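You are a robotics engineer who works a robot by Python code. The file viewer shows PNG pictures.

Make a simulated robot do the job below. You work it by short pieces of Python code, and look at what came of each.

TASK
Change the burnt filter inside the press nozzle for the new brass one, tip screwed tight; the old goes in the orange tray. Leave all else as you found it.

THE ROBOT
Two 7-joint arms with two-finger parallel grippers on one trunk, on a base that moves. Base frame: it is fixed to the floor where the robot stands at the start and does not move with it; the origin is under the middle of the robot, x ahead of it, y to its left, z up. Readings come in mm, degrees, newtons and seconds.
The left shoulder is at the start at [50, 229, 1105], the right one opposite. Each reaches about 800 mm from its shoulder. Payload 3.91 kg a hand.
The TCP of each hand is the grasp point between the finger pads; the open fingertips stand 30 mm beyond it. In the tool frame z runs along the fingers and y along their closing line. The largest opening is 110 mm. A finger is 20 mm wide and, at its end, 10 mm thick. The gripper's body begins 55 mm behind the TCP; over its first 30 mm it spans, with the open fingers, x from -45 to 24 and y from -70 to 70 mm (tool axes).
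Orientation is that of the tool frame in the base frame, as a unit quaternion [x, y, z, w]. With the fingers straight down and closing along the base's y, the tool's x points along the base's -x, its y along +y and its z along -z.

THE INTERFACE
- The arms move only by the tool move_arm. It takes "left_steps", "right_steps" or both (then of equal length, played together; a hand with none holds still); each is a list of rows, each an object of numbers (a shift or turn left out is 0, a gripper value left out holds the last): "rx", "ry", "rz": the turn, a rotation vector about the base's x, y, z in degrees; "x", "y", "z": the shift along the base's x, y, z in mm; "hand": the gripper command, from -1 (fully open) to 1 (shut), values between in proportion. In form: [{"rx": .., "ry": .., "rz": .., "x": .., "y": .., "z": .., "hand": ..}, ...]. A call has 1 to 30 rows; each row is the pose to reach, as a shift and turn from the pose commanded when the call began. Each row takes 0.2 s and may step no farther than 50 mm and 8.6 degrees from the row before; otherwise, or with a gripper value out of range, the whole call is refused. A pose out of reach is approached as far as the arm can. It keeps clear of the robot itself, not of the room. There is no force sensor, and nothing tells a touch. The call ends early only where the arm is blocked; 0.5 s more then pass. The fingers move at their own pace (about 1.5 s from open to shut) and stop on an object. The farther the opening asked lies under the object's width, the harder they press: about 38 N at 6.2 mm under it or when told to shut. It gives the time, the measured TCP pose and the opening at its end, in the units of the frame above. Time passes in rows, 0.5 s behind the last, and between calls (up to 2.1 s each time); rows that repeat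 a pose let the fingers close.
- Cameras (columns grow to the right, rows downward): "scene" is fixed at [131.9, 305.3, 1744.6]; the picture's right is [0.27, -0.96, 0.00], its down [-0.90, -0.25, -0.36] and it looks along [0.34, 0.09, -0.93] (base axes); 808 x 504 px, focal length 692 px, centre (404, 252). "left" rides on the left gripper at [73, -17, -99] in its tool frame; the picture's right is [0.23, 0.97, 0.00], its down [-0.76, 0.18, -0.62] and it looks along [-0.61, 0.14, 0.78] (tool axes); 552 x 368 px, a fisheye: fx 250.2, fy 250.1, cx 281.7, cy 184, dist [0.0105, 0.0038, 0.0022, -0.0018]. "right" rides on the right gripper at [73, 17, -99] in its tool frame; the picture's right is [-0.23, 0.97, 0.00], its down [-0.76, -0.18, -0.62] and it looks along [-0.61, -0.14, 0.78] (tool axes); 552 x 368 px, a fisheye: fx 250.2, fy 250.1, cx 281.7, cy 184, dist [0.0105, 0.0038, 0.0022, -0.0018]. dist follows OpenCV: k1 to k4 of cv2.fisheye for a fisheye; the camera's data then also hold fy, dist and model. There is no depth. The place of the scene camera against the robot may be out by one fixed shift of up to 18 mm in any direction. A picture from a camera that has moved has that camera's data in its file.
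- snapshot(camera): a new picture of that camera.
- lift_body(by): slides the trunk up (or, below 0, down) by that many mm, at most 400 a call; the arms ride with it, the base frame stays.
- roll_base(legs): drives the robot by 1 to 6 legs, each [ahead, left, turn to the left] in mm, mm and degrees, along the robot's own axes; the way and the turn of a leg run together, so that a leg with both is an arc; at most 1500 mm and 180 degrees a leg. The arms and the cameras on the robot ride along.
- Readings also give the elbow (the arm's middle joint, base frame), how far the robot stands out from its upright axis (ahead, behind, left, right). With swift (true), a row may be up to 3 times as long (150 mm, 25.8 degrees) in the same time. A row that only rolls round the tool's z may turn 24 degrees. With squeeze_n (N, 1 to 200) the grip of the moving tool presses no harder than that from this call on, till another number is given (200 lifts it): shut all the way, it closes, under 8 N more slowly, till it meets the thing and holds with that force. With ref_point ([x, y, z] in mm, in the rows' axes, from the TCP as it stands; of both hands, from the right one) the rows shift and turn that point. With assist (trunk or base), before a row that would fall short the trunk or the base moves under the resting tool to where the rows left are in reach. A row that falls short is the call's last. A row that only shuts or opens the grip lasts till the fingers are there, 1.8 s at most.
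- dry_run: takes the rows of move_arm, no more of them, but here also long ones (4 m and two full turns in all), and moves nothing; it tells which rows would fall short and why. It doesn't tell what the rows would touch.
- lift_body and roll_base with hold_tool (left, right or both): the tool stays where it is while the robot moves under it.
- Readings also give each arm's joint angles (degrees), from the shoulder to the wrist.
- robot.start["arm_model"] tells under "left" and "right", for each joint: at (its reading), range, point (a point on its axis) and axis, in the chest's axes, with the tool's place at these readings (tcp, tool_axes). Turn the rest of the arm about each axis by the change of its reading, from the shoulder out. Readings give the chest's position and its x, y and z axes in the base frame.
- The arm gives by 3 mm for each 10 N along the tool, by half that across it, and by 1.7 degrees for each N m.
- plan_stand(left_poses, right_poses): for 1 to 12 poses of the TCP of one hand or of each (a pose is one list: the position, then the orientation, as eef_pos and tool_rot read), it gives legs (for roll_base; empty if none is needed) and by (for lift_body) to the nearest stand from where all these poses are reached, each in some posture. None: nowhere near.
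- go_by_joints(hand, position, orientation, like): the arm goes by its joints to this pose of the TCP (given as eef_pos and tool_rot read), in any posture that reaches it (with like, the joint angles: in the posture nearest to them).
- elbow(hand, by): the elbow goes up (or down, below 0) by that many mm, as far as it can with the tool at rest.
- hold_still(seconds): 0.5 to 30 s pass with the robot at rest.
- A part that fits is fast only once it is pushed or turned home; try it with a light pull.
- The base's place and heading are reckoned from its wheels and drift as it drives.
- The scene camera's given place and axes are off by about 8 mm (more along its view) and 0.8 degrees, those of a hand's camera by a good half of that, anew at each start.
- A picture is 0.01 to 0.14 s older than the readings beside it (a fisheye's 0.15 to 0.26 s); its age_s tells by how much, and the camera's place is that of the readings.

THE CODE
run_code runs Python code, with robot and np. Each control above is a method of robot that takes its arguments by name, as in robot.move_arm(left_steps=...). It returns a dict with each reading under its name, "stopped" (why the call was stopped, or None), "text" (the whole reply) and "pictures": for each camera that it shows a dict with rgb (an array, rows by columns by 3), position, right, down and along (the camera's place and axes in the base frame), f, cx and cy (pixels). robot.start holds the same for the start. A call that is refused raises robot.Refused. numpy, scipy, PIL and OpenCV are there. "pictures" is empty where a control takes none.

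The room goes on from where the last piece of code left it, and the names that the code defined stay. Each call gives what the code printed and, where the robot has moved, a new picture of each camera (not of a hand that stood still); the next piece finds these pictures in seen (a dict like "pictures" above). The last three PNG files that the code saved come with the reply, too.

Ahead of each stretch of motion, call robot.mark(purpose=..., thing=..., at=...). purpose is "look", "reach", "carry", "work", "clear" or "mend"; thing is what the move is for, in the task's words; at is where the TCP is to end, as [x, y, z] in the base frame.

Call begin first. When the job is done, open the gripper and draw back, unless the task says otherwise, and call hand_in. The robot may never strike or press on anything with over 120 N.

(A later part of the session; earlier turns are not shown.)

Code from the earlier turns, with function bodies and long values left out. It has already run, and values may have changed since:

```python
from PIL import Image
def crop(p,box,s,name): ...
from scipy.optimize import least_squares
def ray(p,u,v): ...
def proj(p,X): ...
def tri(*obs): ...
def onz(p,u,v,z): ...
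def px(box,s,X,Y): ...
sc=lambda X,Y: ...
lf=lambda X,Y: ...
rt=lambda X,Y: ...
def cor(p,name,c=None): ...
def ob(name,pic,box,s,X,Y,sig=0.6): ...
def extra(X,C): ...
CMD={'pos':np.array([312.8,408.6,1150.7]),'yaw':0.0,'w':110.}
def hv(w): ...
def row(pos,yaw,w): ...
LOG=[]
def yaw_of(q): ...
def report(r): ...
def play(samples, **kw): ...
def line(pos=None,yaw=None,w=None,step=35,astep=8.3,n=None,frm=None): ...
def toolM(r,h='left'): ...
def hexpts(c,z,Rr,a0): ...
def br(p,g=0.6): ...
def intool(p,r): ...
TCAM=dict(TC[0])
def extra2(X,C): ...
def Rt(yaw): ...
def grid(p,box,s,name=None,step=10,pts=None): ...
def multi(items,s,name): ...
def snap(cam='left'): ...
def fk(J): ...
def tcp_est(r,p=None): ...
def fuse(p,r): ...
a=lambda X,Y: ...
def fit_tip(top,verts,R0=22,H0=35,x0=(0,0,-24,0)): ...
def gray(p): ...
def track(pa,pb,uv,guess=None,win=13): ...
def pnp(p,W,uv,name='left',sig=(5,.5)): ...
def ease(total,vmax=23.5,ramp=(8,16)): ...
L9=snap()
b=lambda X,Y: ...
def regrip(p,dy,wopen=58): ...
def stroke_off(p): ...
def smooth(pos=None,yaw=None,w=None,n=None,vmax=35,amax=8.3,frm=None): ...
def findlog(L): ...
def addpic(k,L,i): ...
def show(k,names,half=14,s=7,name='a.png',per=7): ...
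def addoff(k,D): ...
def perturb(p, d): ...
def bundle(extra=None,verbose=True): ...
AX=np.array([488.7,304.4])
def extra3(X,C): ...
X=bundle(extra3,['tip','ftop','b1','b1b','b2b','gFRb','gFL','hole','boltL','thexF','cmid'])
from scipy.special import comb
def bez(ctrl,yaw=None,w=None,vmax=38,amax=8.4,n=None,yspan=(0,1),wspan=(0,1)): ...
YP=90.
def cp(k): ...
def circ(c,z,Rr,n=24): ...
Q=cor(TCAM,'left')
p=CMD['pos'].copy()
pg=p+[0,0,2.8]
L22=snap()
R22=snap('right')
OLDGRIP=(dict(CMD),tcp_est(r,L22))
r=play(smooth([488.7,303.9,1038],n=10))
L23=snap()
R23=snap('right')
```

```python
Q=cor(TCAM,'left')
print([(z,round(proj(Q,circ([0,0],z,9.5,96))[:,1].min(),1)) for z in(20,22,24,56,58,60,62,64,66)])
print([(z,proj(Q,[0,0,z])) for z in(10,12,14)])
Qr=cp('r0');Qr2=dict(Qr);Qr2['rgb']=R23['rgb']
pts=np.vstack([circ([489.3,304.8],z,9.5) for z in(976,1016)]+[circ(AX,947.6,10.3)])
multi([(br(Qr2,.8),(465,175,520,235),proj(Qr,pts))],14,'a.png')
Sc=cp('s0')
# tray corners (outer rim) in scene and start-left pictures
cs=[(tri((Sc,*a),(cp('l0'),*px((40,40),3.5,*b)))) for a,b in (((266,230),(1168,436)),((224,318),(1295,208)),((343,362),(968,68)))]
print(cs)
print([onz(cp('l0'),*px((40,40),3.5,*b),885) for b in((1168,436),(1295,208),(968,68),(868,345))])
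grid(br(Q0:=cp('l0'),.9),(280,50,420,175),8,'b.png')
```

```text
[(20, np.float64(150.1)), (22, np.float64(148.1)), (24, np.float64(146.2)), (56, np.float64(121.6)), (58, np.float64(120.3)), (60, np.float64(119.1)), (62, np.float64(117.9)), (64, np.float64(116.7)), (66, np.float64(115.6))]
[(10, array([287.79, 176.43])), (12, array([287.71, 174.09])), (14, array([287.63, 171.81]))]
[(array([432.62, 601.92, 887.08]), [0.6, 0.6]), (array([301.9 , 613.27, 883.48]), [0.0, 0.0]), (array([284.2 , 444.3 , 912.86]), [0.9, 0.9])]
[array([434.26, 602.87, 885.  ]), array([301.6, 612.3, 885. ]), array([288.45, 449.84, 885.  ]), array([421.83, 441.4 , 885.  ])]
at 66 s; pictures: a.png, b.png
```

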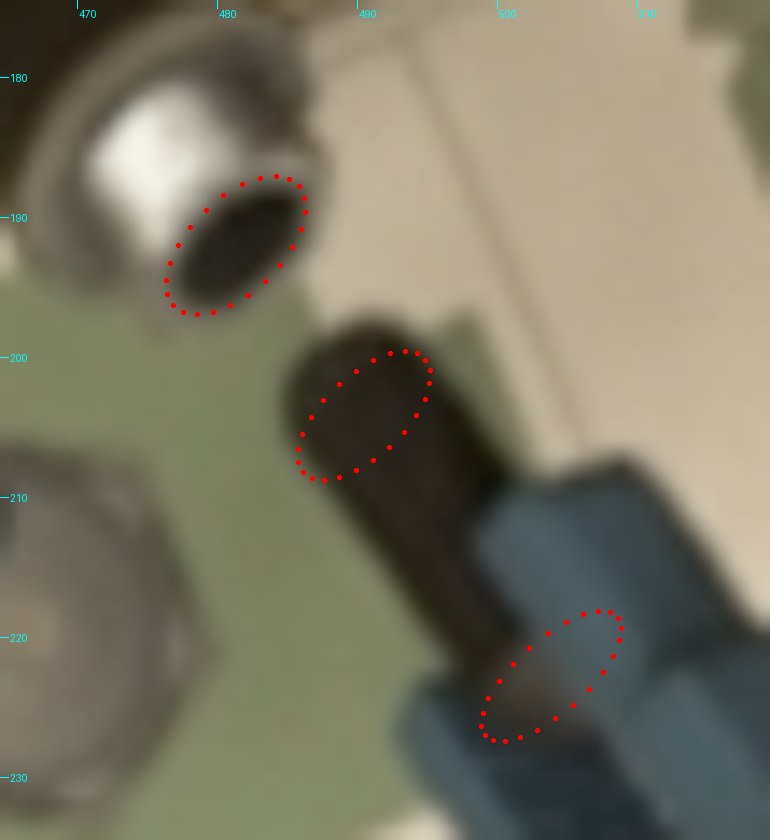

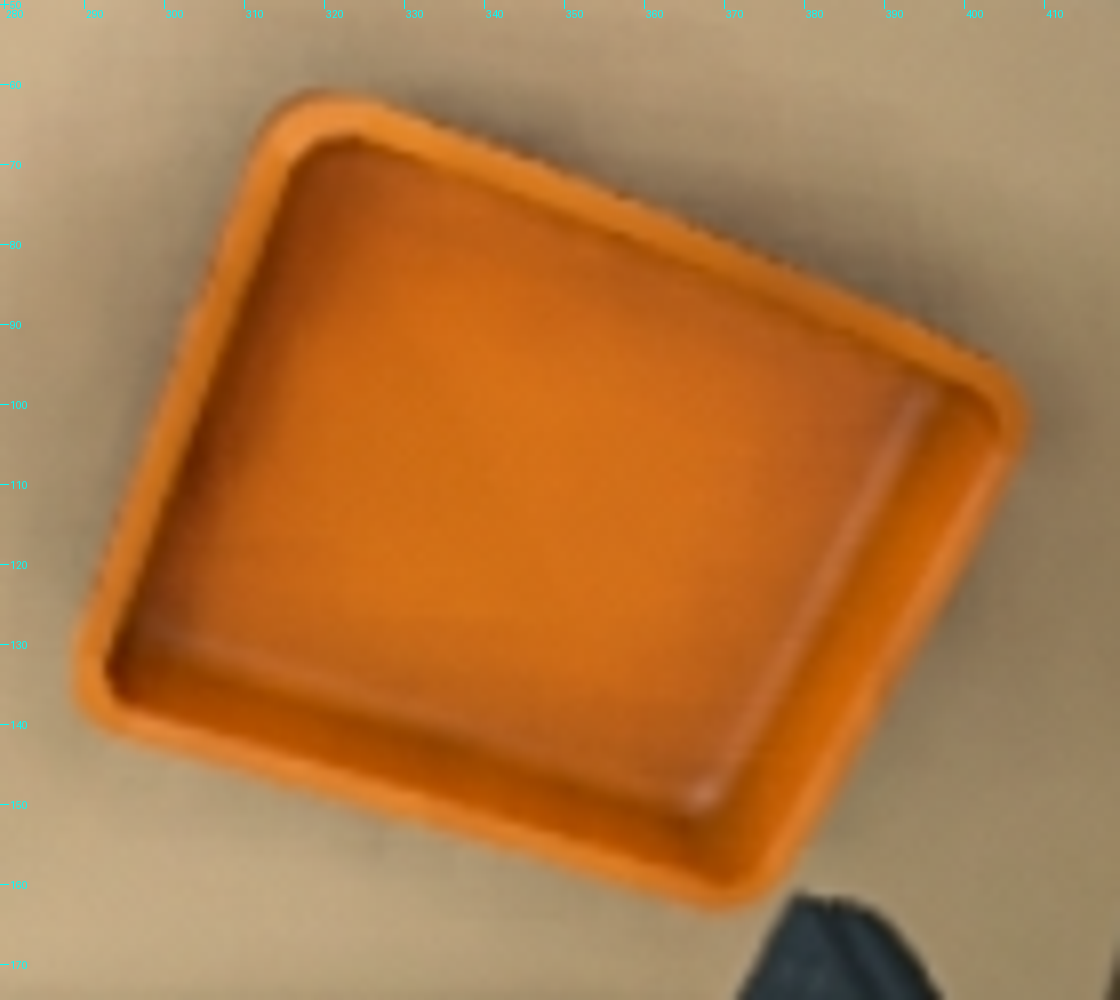

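```python
robot.mark(purpose='carry',thing='burnt filter',at=[368,515,919])
sm=bez([[440,390,1055],[368,515,1030],[368,515,985],[368,515,923]],YP,0)+[([368,515,920.5],YP,0),([368,515,918.5],YP,0)]
for s in sm: print(np.round(s[0]),end=' | ')
d=robot.dry_run(left_steps=[row(*s) for s in sm])['text'];print(d)
assert 'every row' in d
r=play(sm)
L24=snap();print(tcp_est(r,L24))
multi([(br(L23,.6),(245,70,335,200)),(br(L24,.6),(245,70,335,200))],8,'a.png')
```

```text
[ 486.  308. 1039.] | [ 479.  321. 1041.] | [ 468.  340. 1042.] | [ 454.  365. 1043.] | [ 438.  393. 1041.] | [ 421.  423. 1036.] | [ 403.  454. 1027.] | [ 387.  481. 1012.] | [375. 502. 991.] | [370. 512. 965.] | [368. 515. 943.] | [368. 515. 928.] | [368. 515. 923.] | [368. 515. 920.] | [368. 515. 918.] | every row is in reach
t 69.6 stopped None | pos [369.0, 515.0, 919.0] cmd [368.  515.  918.5] | yaw 90.0 cmd 90.0 tilt [ 0.   -0.16] | w 18.7 | J [-25.0, 89.5, 26.1, 98.6, 89.9, -91.2, 98.4]
[368.31 514.83 919.07]
at 70 s; pictures: scene, left, a.png
```

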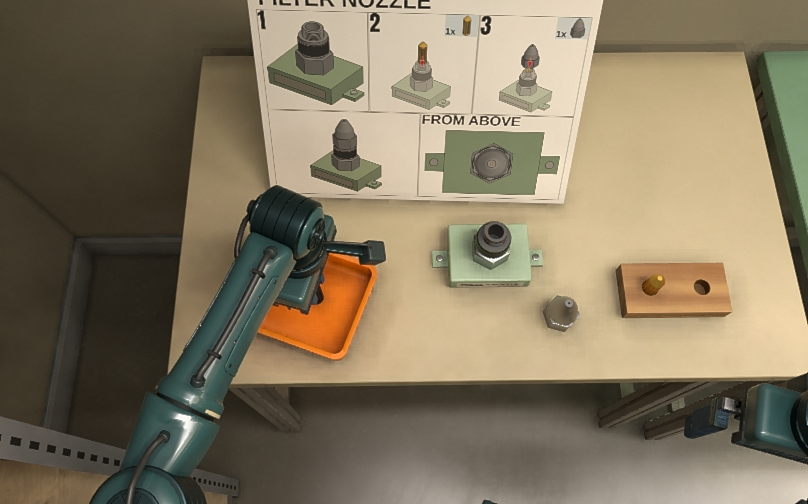

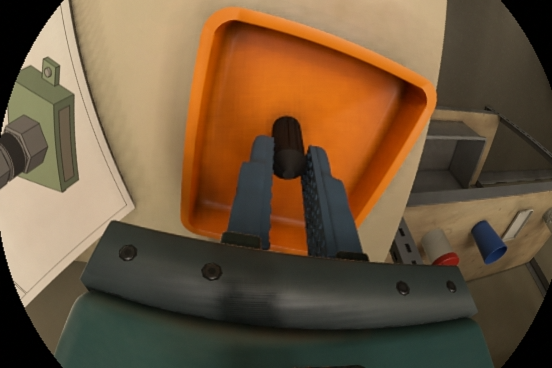

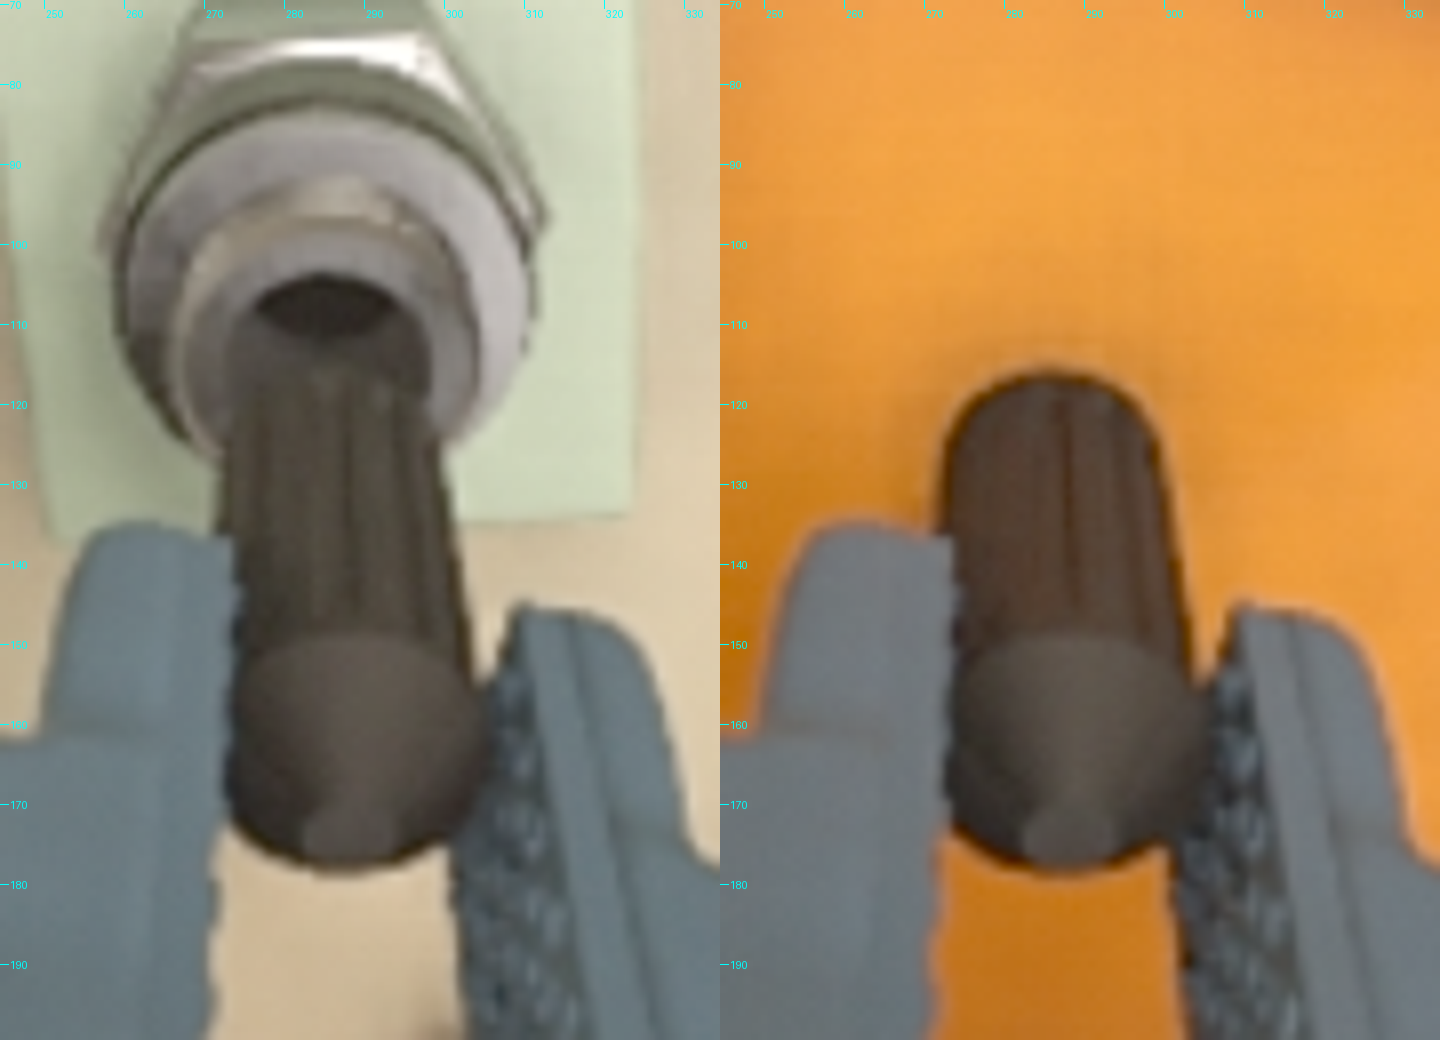

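```python
pt=CMD['pos'].copy();NF=X['ftop'][:2].copy();print(NF)
save=dict(CMD);CMD['w']=44
sm=bez([[368,515,1010],[400,420,1050],[470,180,1040],[NF[0],NF[1],1010],[NF[0],NF[1],955]],80,38,vmax=45)+[([NF[0],NF[1],953.5],80,38)]
CMD.update(save)
for s in sm: print(np.round(s[0]),end=' | ')
d=robot.dry_run(left_steps=[row(*s) for s in sm])['text'];print(d)
assert 'every row' in d
robot.mark(purpose='clear',thing='burnt filter',at=[368,515,919])
r=play([(pt,YP,44)])
robot.mark(purpose='reach',thing='new brass filter',at=[float(NF[0]),float(NF[1]),924])
r=play(sm)
L25=snap();R25=snap('right');print(tcp_est(r,L25),r['chest position'],r['right_eef_pos'])
grid(br(L25,.8),(230,60,350,190),8,'a.png')
grid(snap('scene'),(210,210,400,370),5,'b.png')
```

```text
[498.49  86.52]
[368. 515. 923.] | [369. 513. 936.] | [371. 507. 956.] | [376. 491. 978.] | [384. 465. 996.] | [ 394.  432. 1010.] | [ 406.  395. 1019.] | [ 418.  354. 1025.] | [ 431.  313. 1027.] | [ 443.  271. 1027.] | [ 455.  230. 1024.] | [ 467.  192. 1019.] | [ 477.  157. 1011.] | [ 486.  127. 1001.] | [493. 104. 988.] | [497.  91. 972.] | [498.  87. 960.] | [498.  87. 955.] | [498.  87. 954.] | left hand would fall short: row 14, 15, 16, 17, 18, 19 (row 14: joint 1, 2 at its end (1 is at the shoulder); short by 17.0 mm and 0.0 degrees; another posture of the arm reaches the last pose; with assist the robot looks for a place from which the rows are in reach)
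Traceback (most recent call last):
  File "code46", line 8, in <module>
    assert 'every row' in d
           ^^^^^^^^^^^^^^^^
AssertionError
at 70 s; pictures: scene
```

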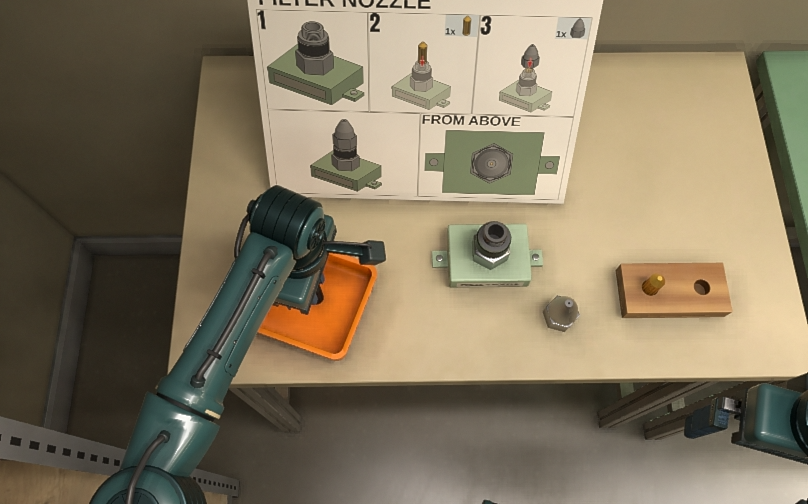

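```python
for dy in(100,120,140,160):
    rows=[row([368,515,1015],90,40),row([NF[0],NF[1]+dy,1000],85,40),row([NF[0],NF[1]+dy,922],85,40),row([NF[0],NF[1]+dy,1020],85,40),row([488.7,304.4+dy,1020],90,40),row([488.7,304.4+dy,980],90,40),row([488.7,304.4+dy,1020],90,40),row([435,190+dy,1000],90,40),row([435,190+dy,884],90,40),row([435,190+dy,1020],90,40),row([488.7,304.4+dy,1020],136,40),row([488.7,304.4+dy,975],136,40),row([488.7,304.4+dy,975],-10,40),row([488.7,304.4+dy,975],-164,40)]
    print(dy,robot.dry_run(left_steps=rows)['text'])
Sc=cp('s0');print(onz(Sc,235,485,0),onz(Sc,490,502,250),onz(Sc,600,425,0),onz(Sc,645,438,0),onz(Sc,295,430,0))
Image.fromarray(br(L9,.6)['rgb']).resize((1380,920),Image.LANCZOS).save('a.png')
Image.fromarray(br(snap('right'),.6)['rgb']).resize((1380,920),Image.LANCZOS).save('b.png')
```

```text
100 every row is in reach
120 every row is in reach
140 every row is in reach
160 every row is in reach
[ 97.96 731.69   0.  ] [213.34 161.86 250.  ] [476.36 -86.03   0.  ] [ 475.66 -197.95    0.  ] [258.92 635.56   0.  ]
at 70 s; pictures: scene, a.png, b.png
```

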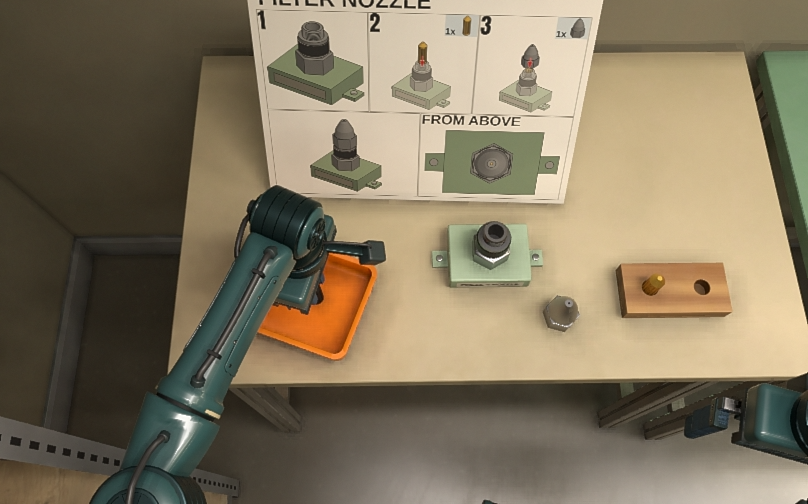

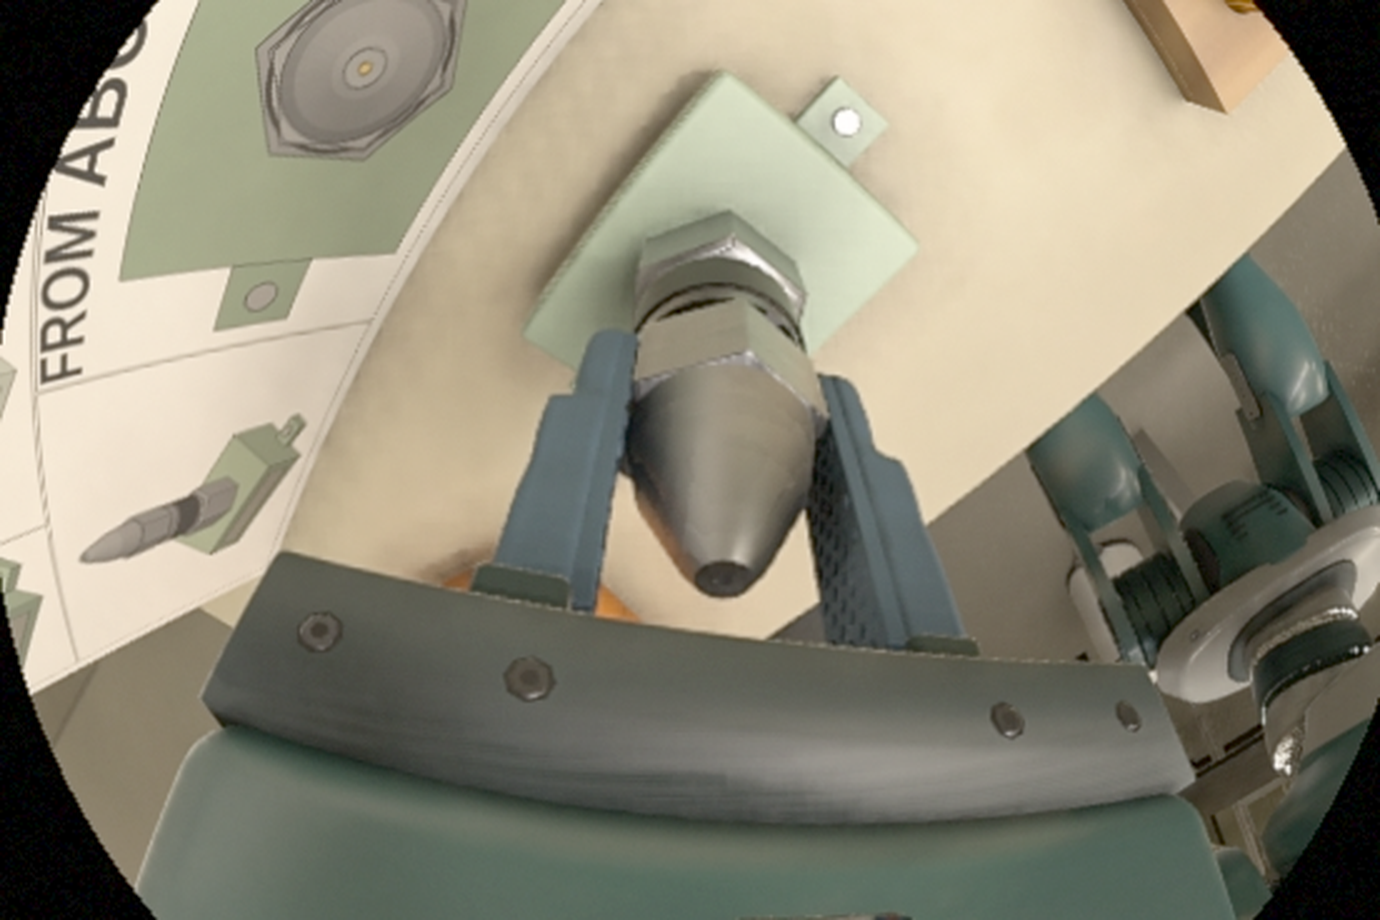

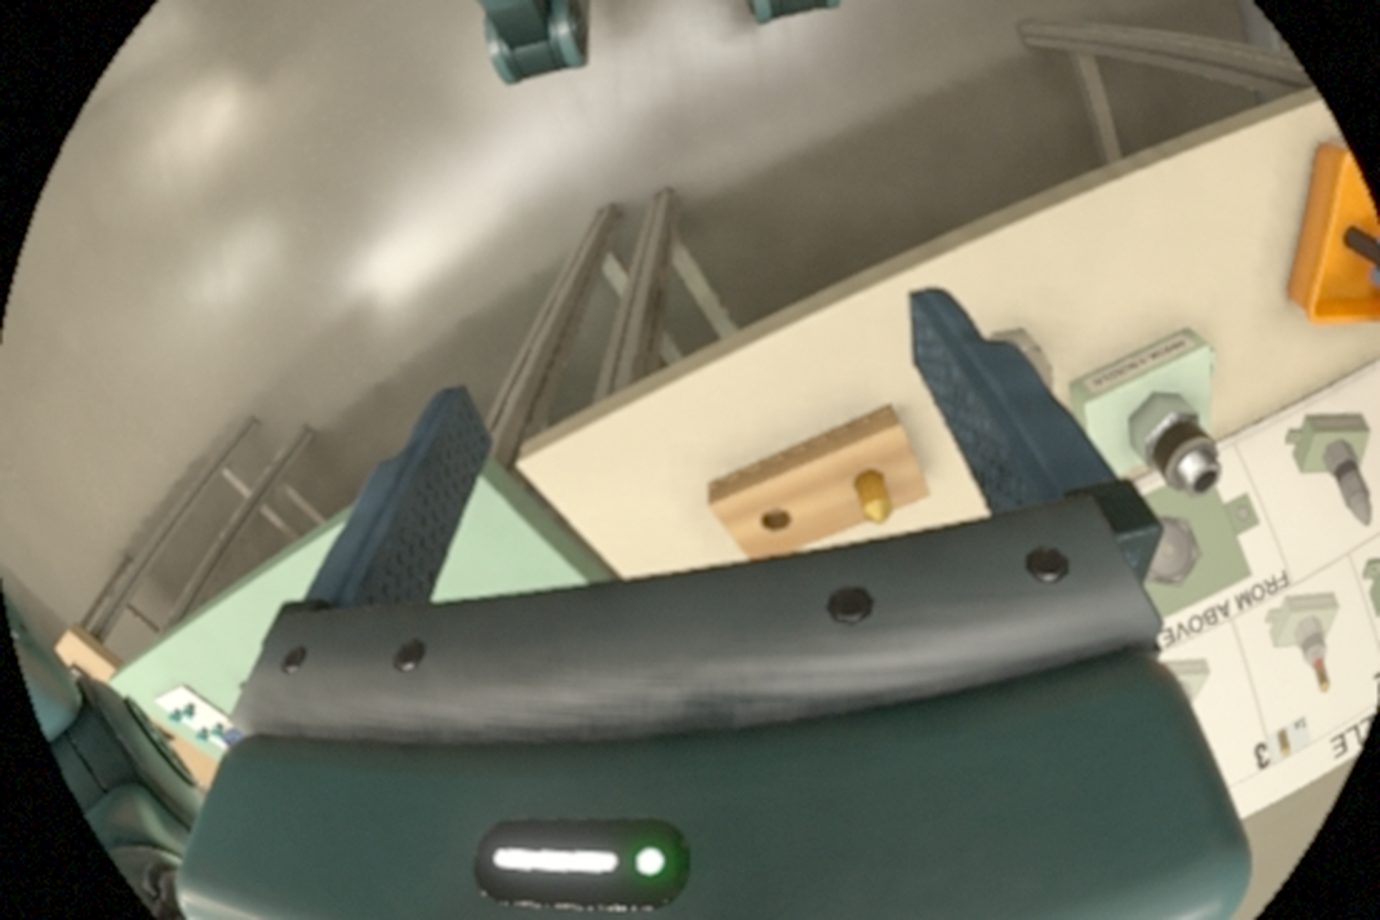

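```python
robot.mark(purpose='clear',thing='burnt filter',at=[378,490,1000])
r=play([(pt,YP,44)])
r=play(bez([[368,515,965],[368,515,995],[385,475,1005]],88,40))
ra=r;La=snap();print(tcp_est(r,La),r['chest position'],r['robot x, y, heading'])
robot.mark(purpose='reach',thing='new brass filter',at=[385,355,1005])
rb=robot.roll_base(legs=[[0,-120,0]])
print(rb['text'])
```

```text
t 70.4 stopped None | pos [368.5, 514.7, 917.5] cmd [368.  515.  918.5] | yaw 90.0 cmd 90.0 tilt [-0.16 -0.16] | w 43.9 | J [-25.2, 89.5, 25.9, 98.7, 89.8, -90.9, 98.4]
t 71.6 stopped None | pos [383.1, 474.7, 1003.9] cmd [ 385.  475. 1005.] | yaw 88.4 cmd 88.0 tilt [ 0.16 -0.  ] | w 40.4 | J [-25.3, 99.2, 34.1, 100.0, 99.7, -96.7, 103.4]
[ 383.28  474.66 1002.87] [0.1, -0.6, 1106.4] [2.5, 1.7, 0.3]
time: 73.2
left_eef_pos: [383.2, 354.2, 1004.0]
left_tool_rot: [-0.697, 0.717, -0.001, 0.002]
left_width: 40.4
left_joint angles: [-25.3, 99.1, 34.1, 100.0, 99.6, -96.7, 103.3]
left_elbow: [89.2, 410.4, 1153.6]
right_eef_pos: [287.5, -106.8, 1087.4]
right_tool_rot: [0.0, 1.0, 0.001, 0.0]
right_width: 109.8
right_joint angles: [98.3, 8.0, -64.2, 110.5, -71.8, 111.7, -72.1]
right_elbow: [354.7, -373.0, 1159.9]
trunk travel left (down, up): [-327.0, 176.0]
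robot x, y, heading: [-0.9, -120.4, 0.1]
stands out: [440.0, 295.0, 591.0, 320.0]
chest position: [0.9, -121.2, 1106.7]
chest axes: [[1.0, 0.0005, 0.0], [-0.0005, 1.0, 0.0014], [0.0, -0.0014, 1.0]]
at 73 s; pictures: scene, right, left
```

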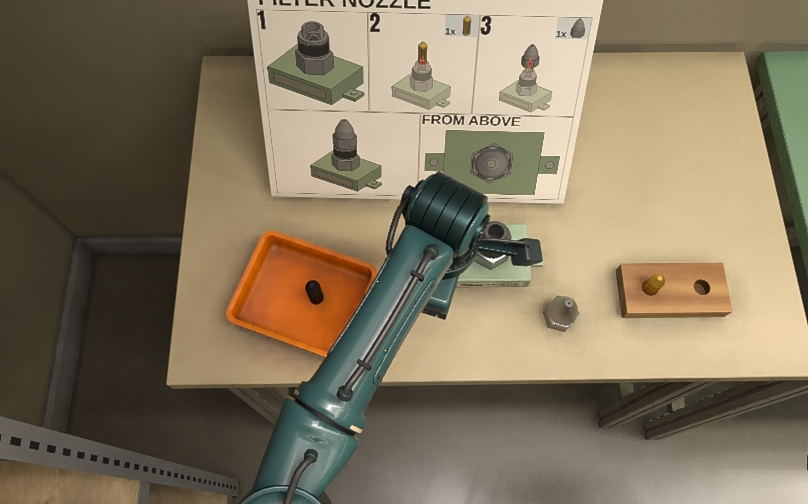

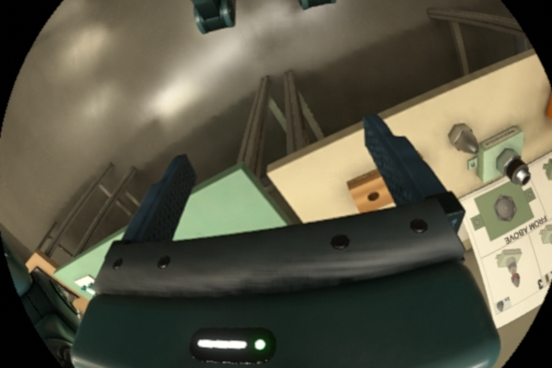

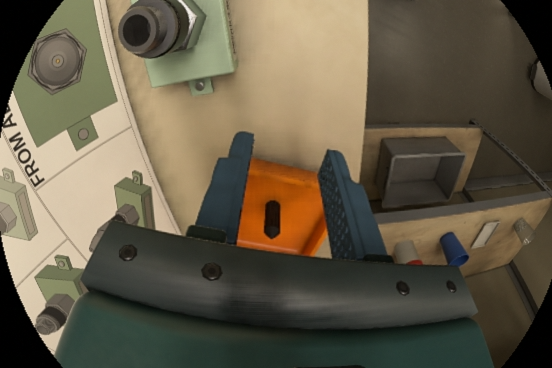

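```python
CMD['pos']=CMD['pos']+[0,-121,0];CH=np.array([0.2,-120.7,1105.2])
robot.mark(purpose='reach',thing='new brass filter',at=[float(NF[0]),float(NF[1]),924])
sm=bez([[440,220,1015],[NF[0],NF[1],1010],[NF[0],NF[1],955]],88,38,vmax=45)+[([NF[0],NF[1],953.5],88,38)]
for s in sm: print(np.round(s[0]),end=' | ')
d=robot.dry_run(left_steps=[row(*s) for s in sm])['text'];print(d)
assert 'every row' in d
r=play(sm)
L25=snap();R25=snap('right');print(tcp_est(r,L25),fk(r['left_joint angles'])+CH,r['chest position'],r['right_eef_pos'])
addpic('l25',L25,len(LOG)-1);Q=cp('l25')
pts=np.vstack([circ(NF,903,9.5),circ(NF,874,10.5),[X['ftop']],[X[k] for k in('b1','b2','b3','b4','hole')]])
grid(br(L25,.8),(210,20,370,190),6,'a.png',pts=proj(Q,pts))
```

```text
[ 388.  347. 1005.] | [ 395.  329. 1007.] | [ 407.  302. 1008.] | [ 421.  268. 1009.] | [ 437.  230. 1009.] | [ 453.  191. 1007.] | [ 469.  154. 1002.] | [484. 121. 993.] | [494.  97. 979.] | [498.  87. 962.] | [498.  87. 955.] | [498.  87. 954.] | every row is in reach
t 75.8 stopped None | pos [497.0, 87.4, 950.8] cmd [498.49  86.52 953.5 ] | yaw 88.4 cmd 88.0 tilt [0.   0.16] | w 38.8 | J [-55.8, 146.6, 46.4, 93.1, 118.8, -68.3, 131.4]
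[496.55  88.28 950.91] [496.98  87.8  951.42] [0.1, -119.5, 1104.7] [287.8, -104.8, 1088.0]
at 76 s; pictures: scene, left, a.png
```

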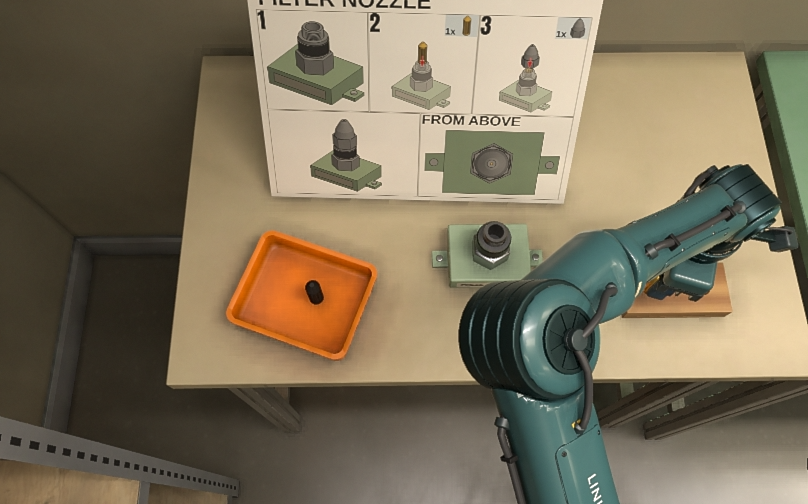

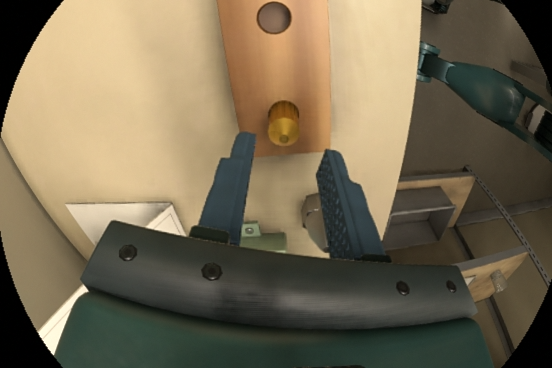

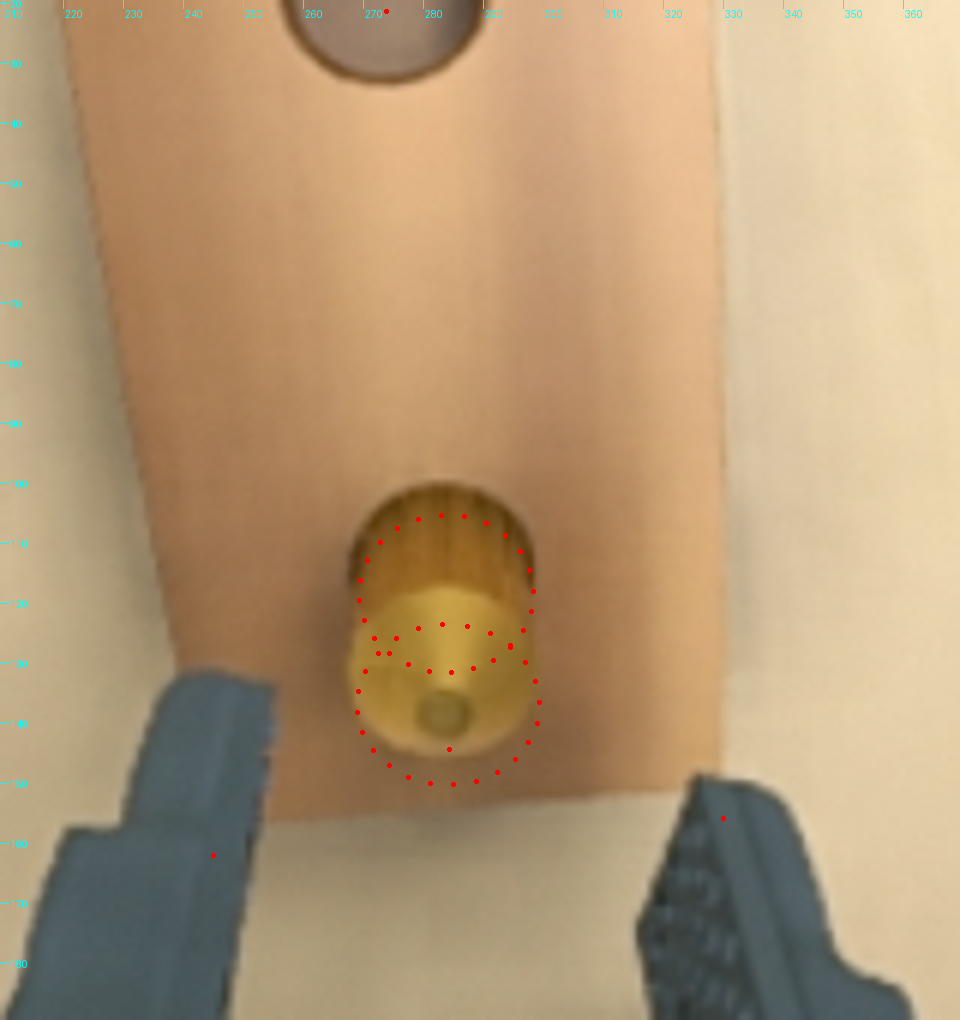

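```python
Qt=cor(TCAM,'left')
def fit_filter(top,edge,z0=None,Rf=9.7,H=8.7,sz=1.0):
    # top: pixel of the flat top's middle; edge: pixels on the shoulder circle
    def f(x):
        r=[proj(Qt,x)-top]
        e=np.array([onz(Qt,u,v,x[2]+H) for u,v in edge]);r.append((np.linalg.norm(e[:,:2]-x[:2],axis=1)-Rf)*1.7)
        if z0 is not None:r.append([(x[2]-z0)/sz*.3])
        return np.concatenate(r)
    s=least_squares(f,[0,0,20.]);return s.x,np.round(s.fun,2)
g=lambda X,Y:np.array(px((210,20),6,X,Y))
print(fit_filter(g(443,713),[g(443,585),g(348,672),g(538,672),g(443,757),g(375,612),g(510,612)]))
h=lambda X,Y:np.array(px((245,70),8,X-720,Y))
print('old',fit_filter(h(1068,833),[h(1068,636),h(1068,876),h(1205,745),h(975,838),h(1160,840),h(980,668),h(1160,668)]))
rr=LOG[-1][1];M=toolM(rr);T=tcp_est(rr,L25)
for z in(39,40,41,42):
    e=onz(Qt,*g(443,713),z);print(z,e,T+M@e)
print('hole',onz(Q,274,16.5,874.1),X['hole'],'rim',onz(Q,*g(441,571),874.1))
```

```text
(array([ 6.32, -3.61, 37.59]), array([ 0.04,  0.09,  0.24, -0.13, -0.03,  0.17, -0.06, -0.15]))
old (array([-2.02,  0.87, 15.32]), array([ 0.26,  0.06,  0.43,  0.74, -0.18, -0.6 , -0.11, -0.25, -0.05]))
39 [ 5.65 -3.47 39.  ] [499.86  82.64 911.89]
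40 [ 5.13 -3.34 40.  ] [499.75  83.17 910.9 ]
41 [ 4.62 -3.22 41.  ] [499.64  83.69 909.9 ]
42 [ 4.1  -3.09 42.  ] [499.52  84.21 908.9 ]
hole [519.    16.85 874.1 ] [518.44  20.08 874.1 ] rim [499.79  83.41 874.1 ]
at 76 s; pictures: none, as the robot has not moved
```

```python
robot.mark(purpose='reach',thing='new brass filter',at=[499.7,83.4,923])
pn=np.array([501.2,82.0,925.2])
sm=bez([[501.2,82,945],pn+[0,0,.7]],88,32,n=4)+[(pn,88,32)]
d=robot.dry_run(left_steps=[row(*s) for s in sm])['text'];print(d)
assert 'every row' in d
r=play(sm)
L26=snap();print(tcp_est(r,L26))
pts=proj(Qt,np.vstack([circ([0,0],21,9.6),[[0,0,12.4]]]))
multi([(br(L24,.6),(245,100,335,200),pts),(br(L26,.8),(245,100,335,200),pts)],8,'a.png')
```

```text
every row is in reach
t 77.0 stopped None | pos [498.2, 83.4, 923.5] cmd [501.2  82.  925.2] | yaw 88.4 cmd 88.0 tilt [0. 0.] | w 31.8 | J [-60.2, 147.2, 47.0, 92.7, 116.0, -65.5, 132.9]
[499.28  83.09 921.92]
at 77 s; pictures: scene, left, a.png
```

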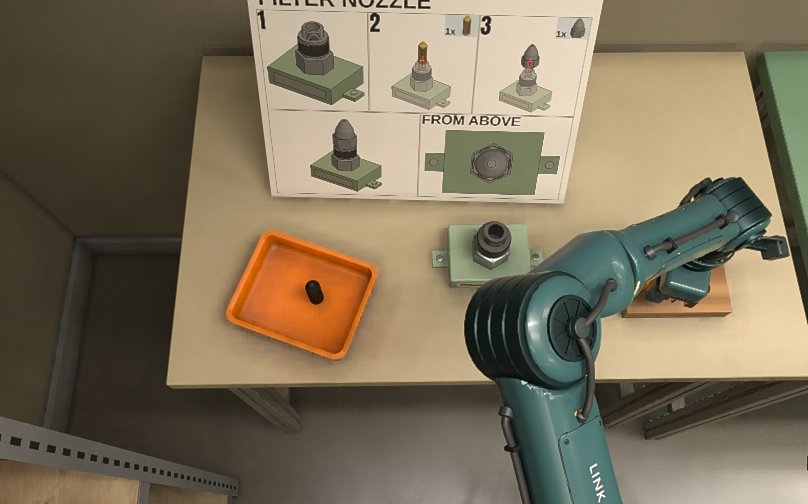

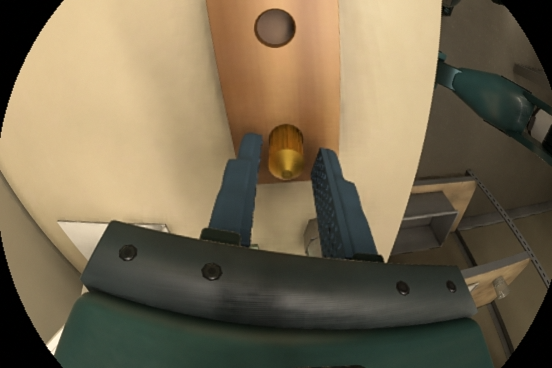

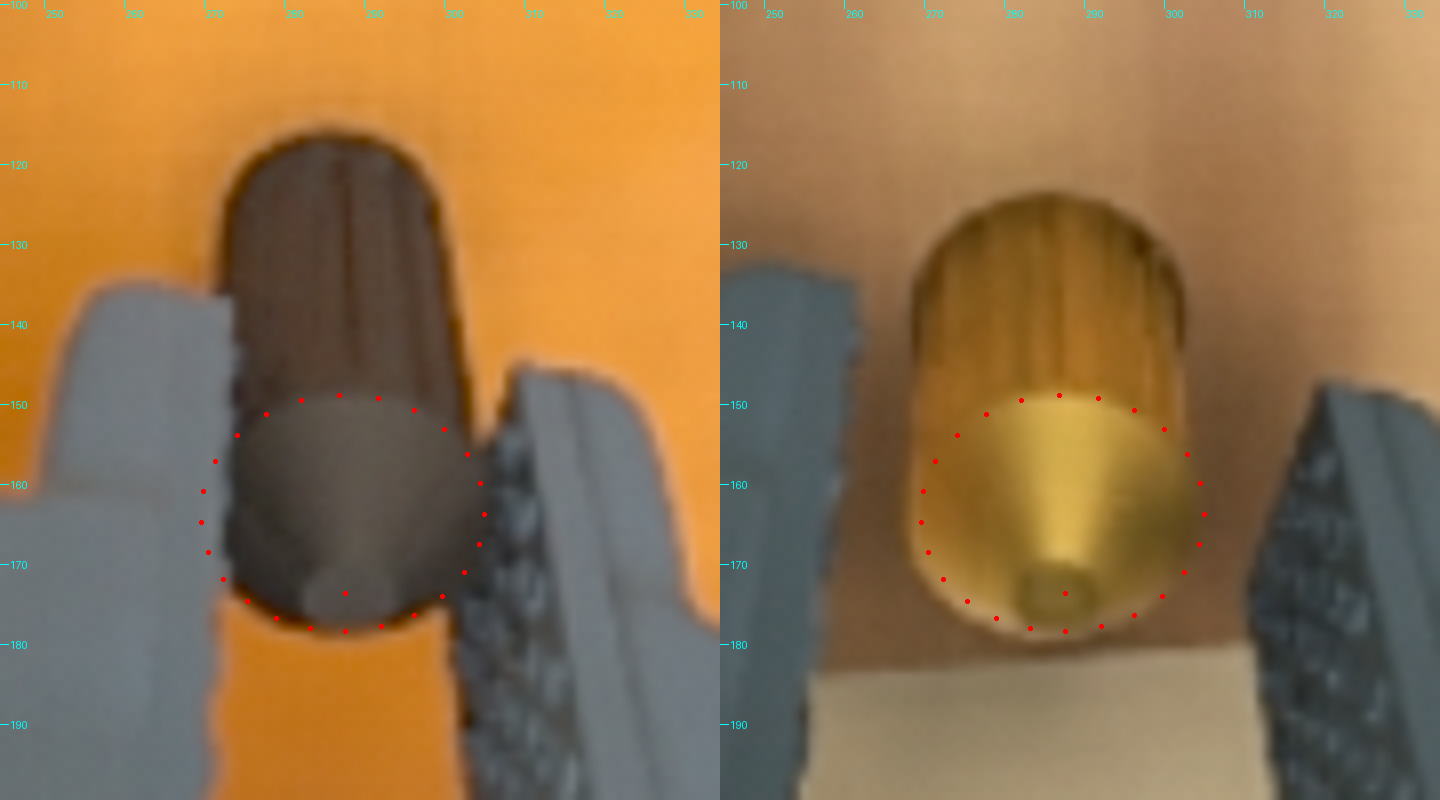

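```python
pn2=pn+[0.8,-0.8,1.2]
r=play([(pn2,88,28),(pn2,88,0)])
L27=snap();print(tcp_est(r,L27))
multi([(br(L24,.6),(245,100,335,200),pts),(br(L27,.8),(245,100,335,200),pts)],8,'a.png')
```

```text
t 77.9 stopped None | pos [499.9, 82.2, 923.7] cmd [502.   81.2 926.4] | yaw 88.4 cmd 88.0 tilt [0. 0.] | w 18.7 | J [-60.4, 146.9, 48.0, 92.6, 115.6, -66.4, 133.1]
[499.86  82.2  923.83]
at 78 s; pictures: scene, left, a.png
```

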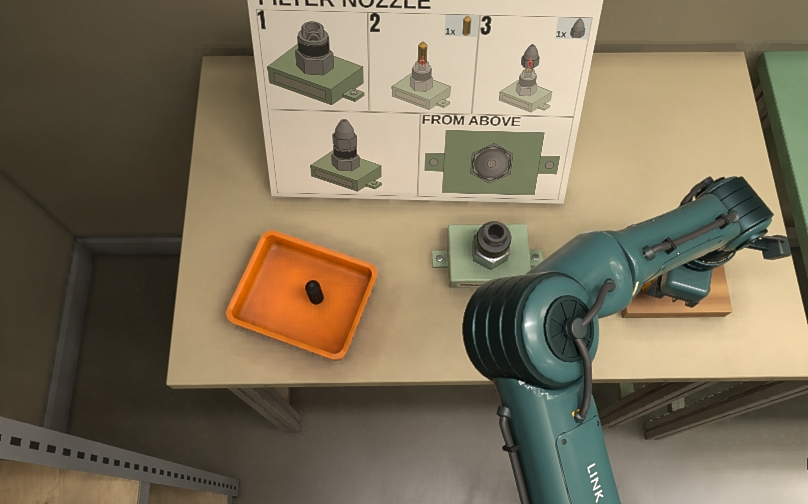

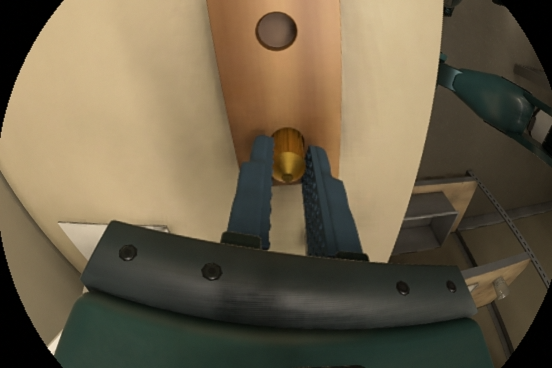

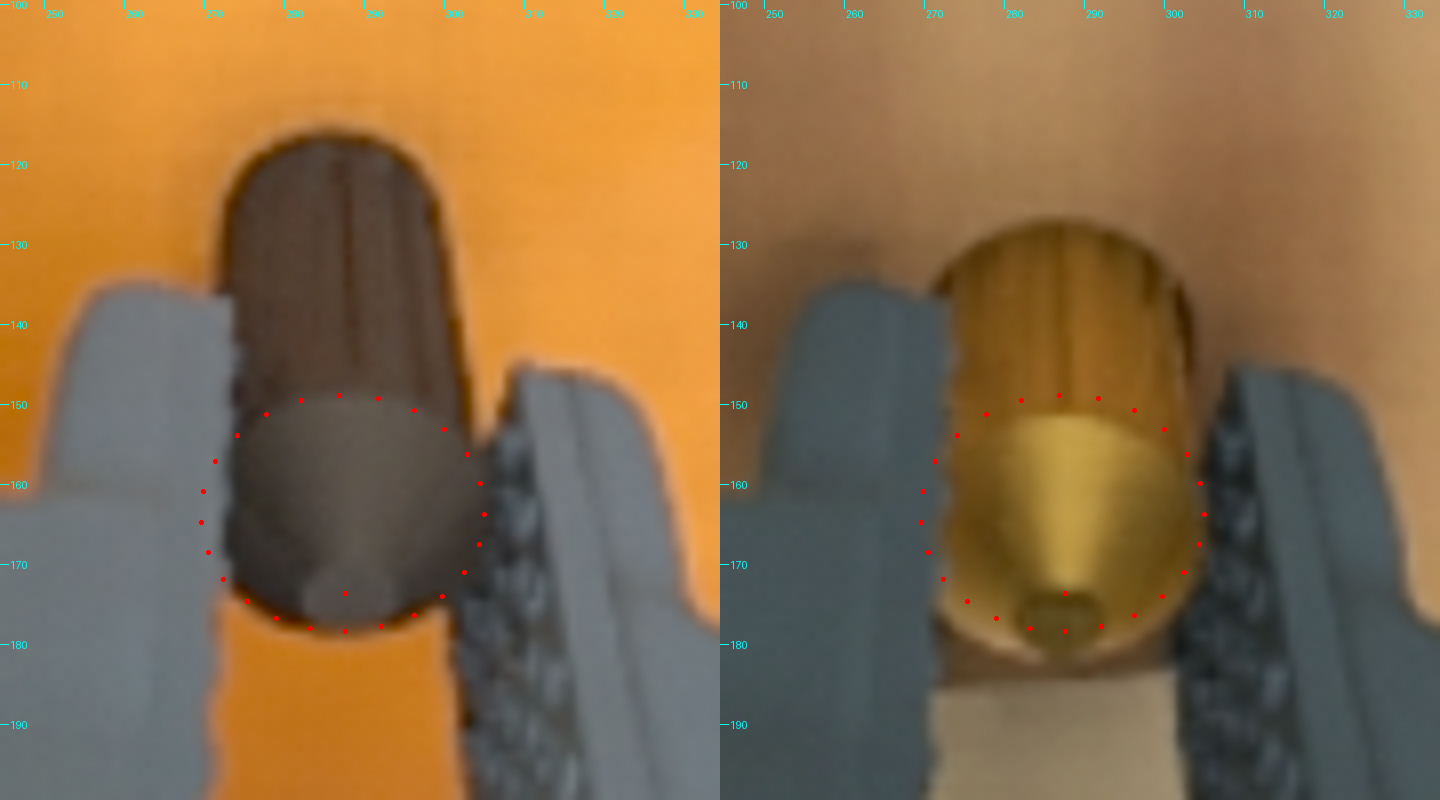

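```python
robot.mark(purpose='carry',thing='new brass filter',at=[489.7,301.2,981])
up=[(pn2+[0,0,dz],88,0) for dz in(3,10,20,33)]
save=dict(CMD);CMD['pos']=up[-1][0]
tgt=np.array([491.3,299.6,1026.])
C=np.array([up[-1][0],[502,81.2,1040],[497,180,1050],[tgt[0],tgt[1]-20,1045],tgt+[0,0,1.5]]);m=4
u=np.linspace(0,1,400);B=sum(comb(m,i)*((u**i*(1-u)**(m-i))[:,None])*C[i] for i in range(m+1));Lc=np.r_[0,np.cumsum(np.linalg.norm(np.diff(B,axis=0),axis=1))]
st=np.array([20,28,35,38,38,36,32,26,18,10,4.]);s=np.cumsum(st)/st.sum()
sm=up+[(np.array([np.interp(k*Lc[-1],Lc,B[:,j]) for j in range(3)]),88+1.6*k,0) for k in s]+[(tgt+[0,0,.4],89.6,0),(tgt,89.6,0)]
CMD.update(save)
for s in sm: print(np.round(s[0]),end=' | ')
d=robot.dry_run(left_steps=[row(*s) for s in sm])['text'];print(d)
assert 'every row' in d
r=play(sm)
L28=snap();R28=snap('right');print(tcp_est(r,L28))
multi([(br(L23,.6),(245,70,335,200)),(br(L28,.7),(245,70,335,200))],8,'a.png')
grid(br(R28,.8),(480,140,552,230),11,'b.png')
```

```text
[502.  81. 929.] | [502.  81. 936.] | [502.  81. 946.] | [502.  81. 959.] | [502.  83. 978.] | [ 501.   95. 1001.] | [ 500.  119. 1021.] | [ 498.  152. 1034.] | [ 497.  186. 1040.] | [ 495.  219. 1042.] | [ 493.  248. 1041.] | [ 492.  272. 1037.] | [ 492.  288. 1033.] | [ 491.  297. 1030.] | [ 491.  300. 1028.] | [ 491.  300. 1026.] | [ 491.  300. 1026.] | every row is in reach
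t 81.5 stopped None | pos [490.9, 302.1, 1023.3] cmd [ 491.3  299.6 1026. ] | yaw 89.8 cmd 89.6 tilt [ 0.32 -0.32] | w 18.7 | J [-46.1, 124.4, 43.1, 80.3, 114.4, -85.9, 103.7]
[ 490.56  301.06 1022.79]
at 82 s; pictures: scene, left, a.png, b.png
```

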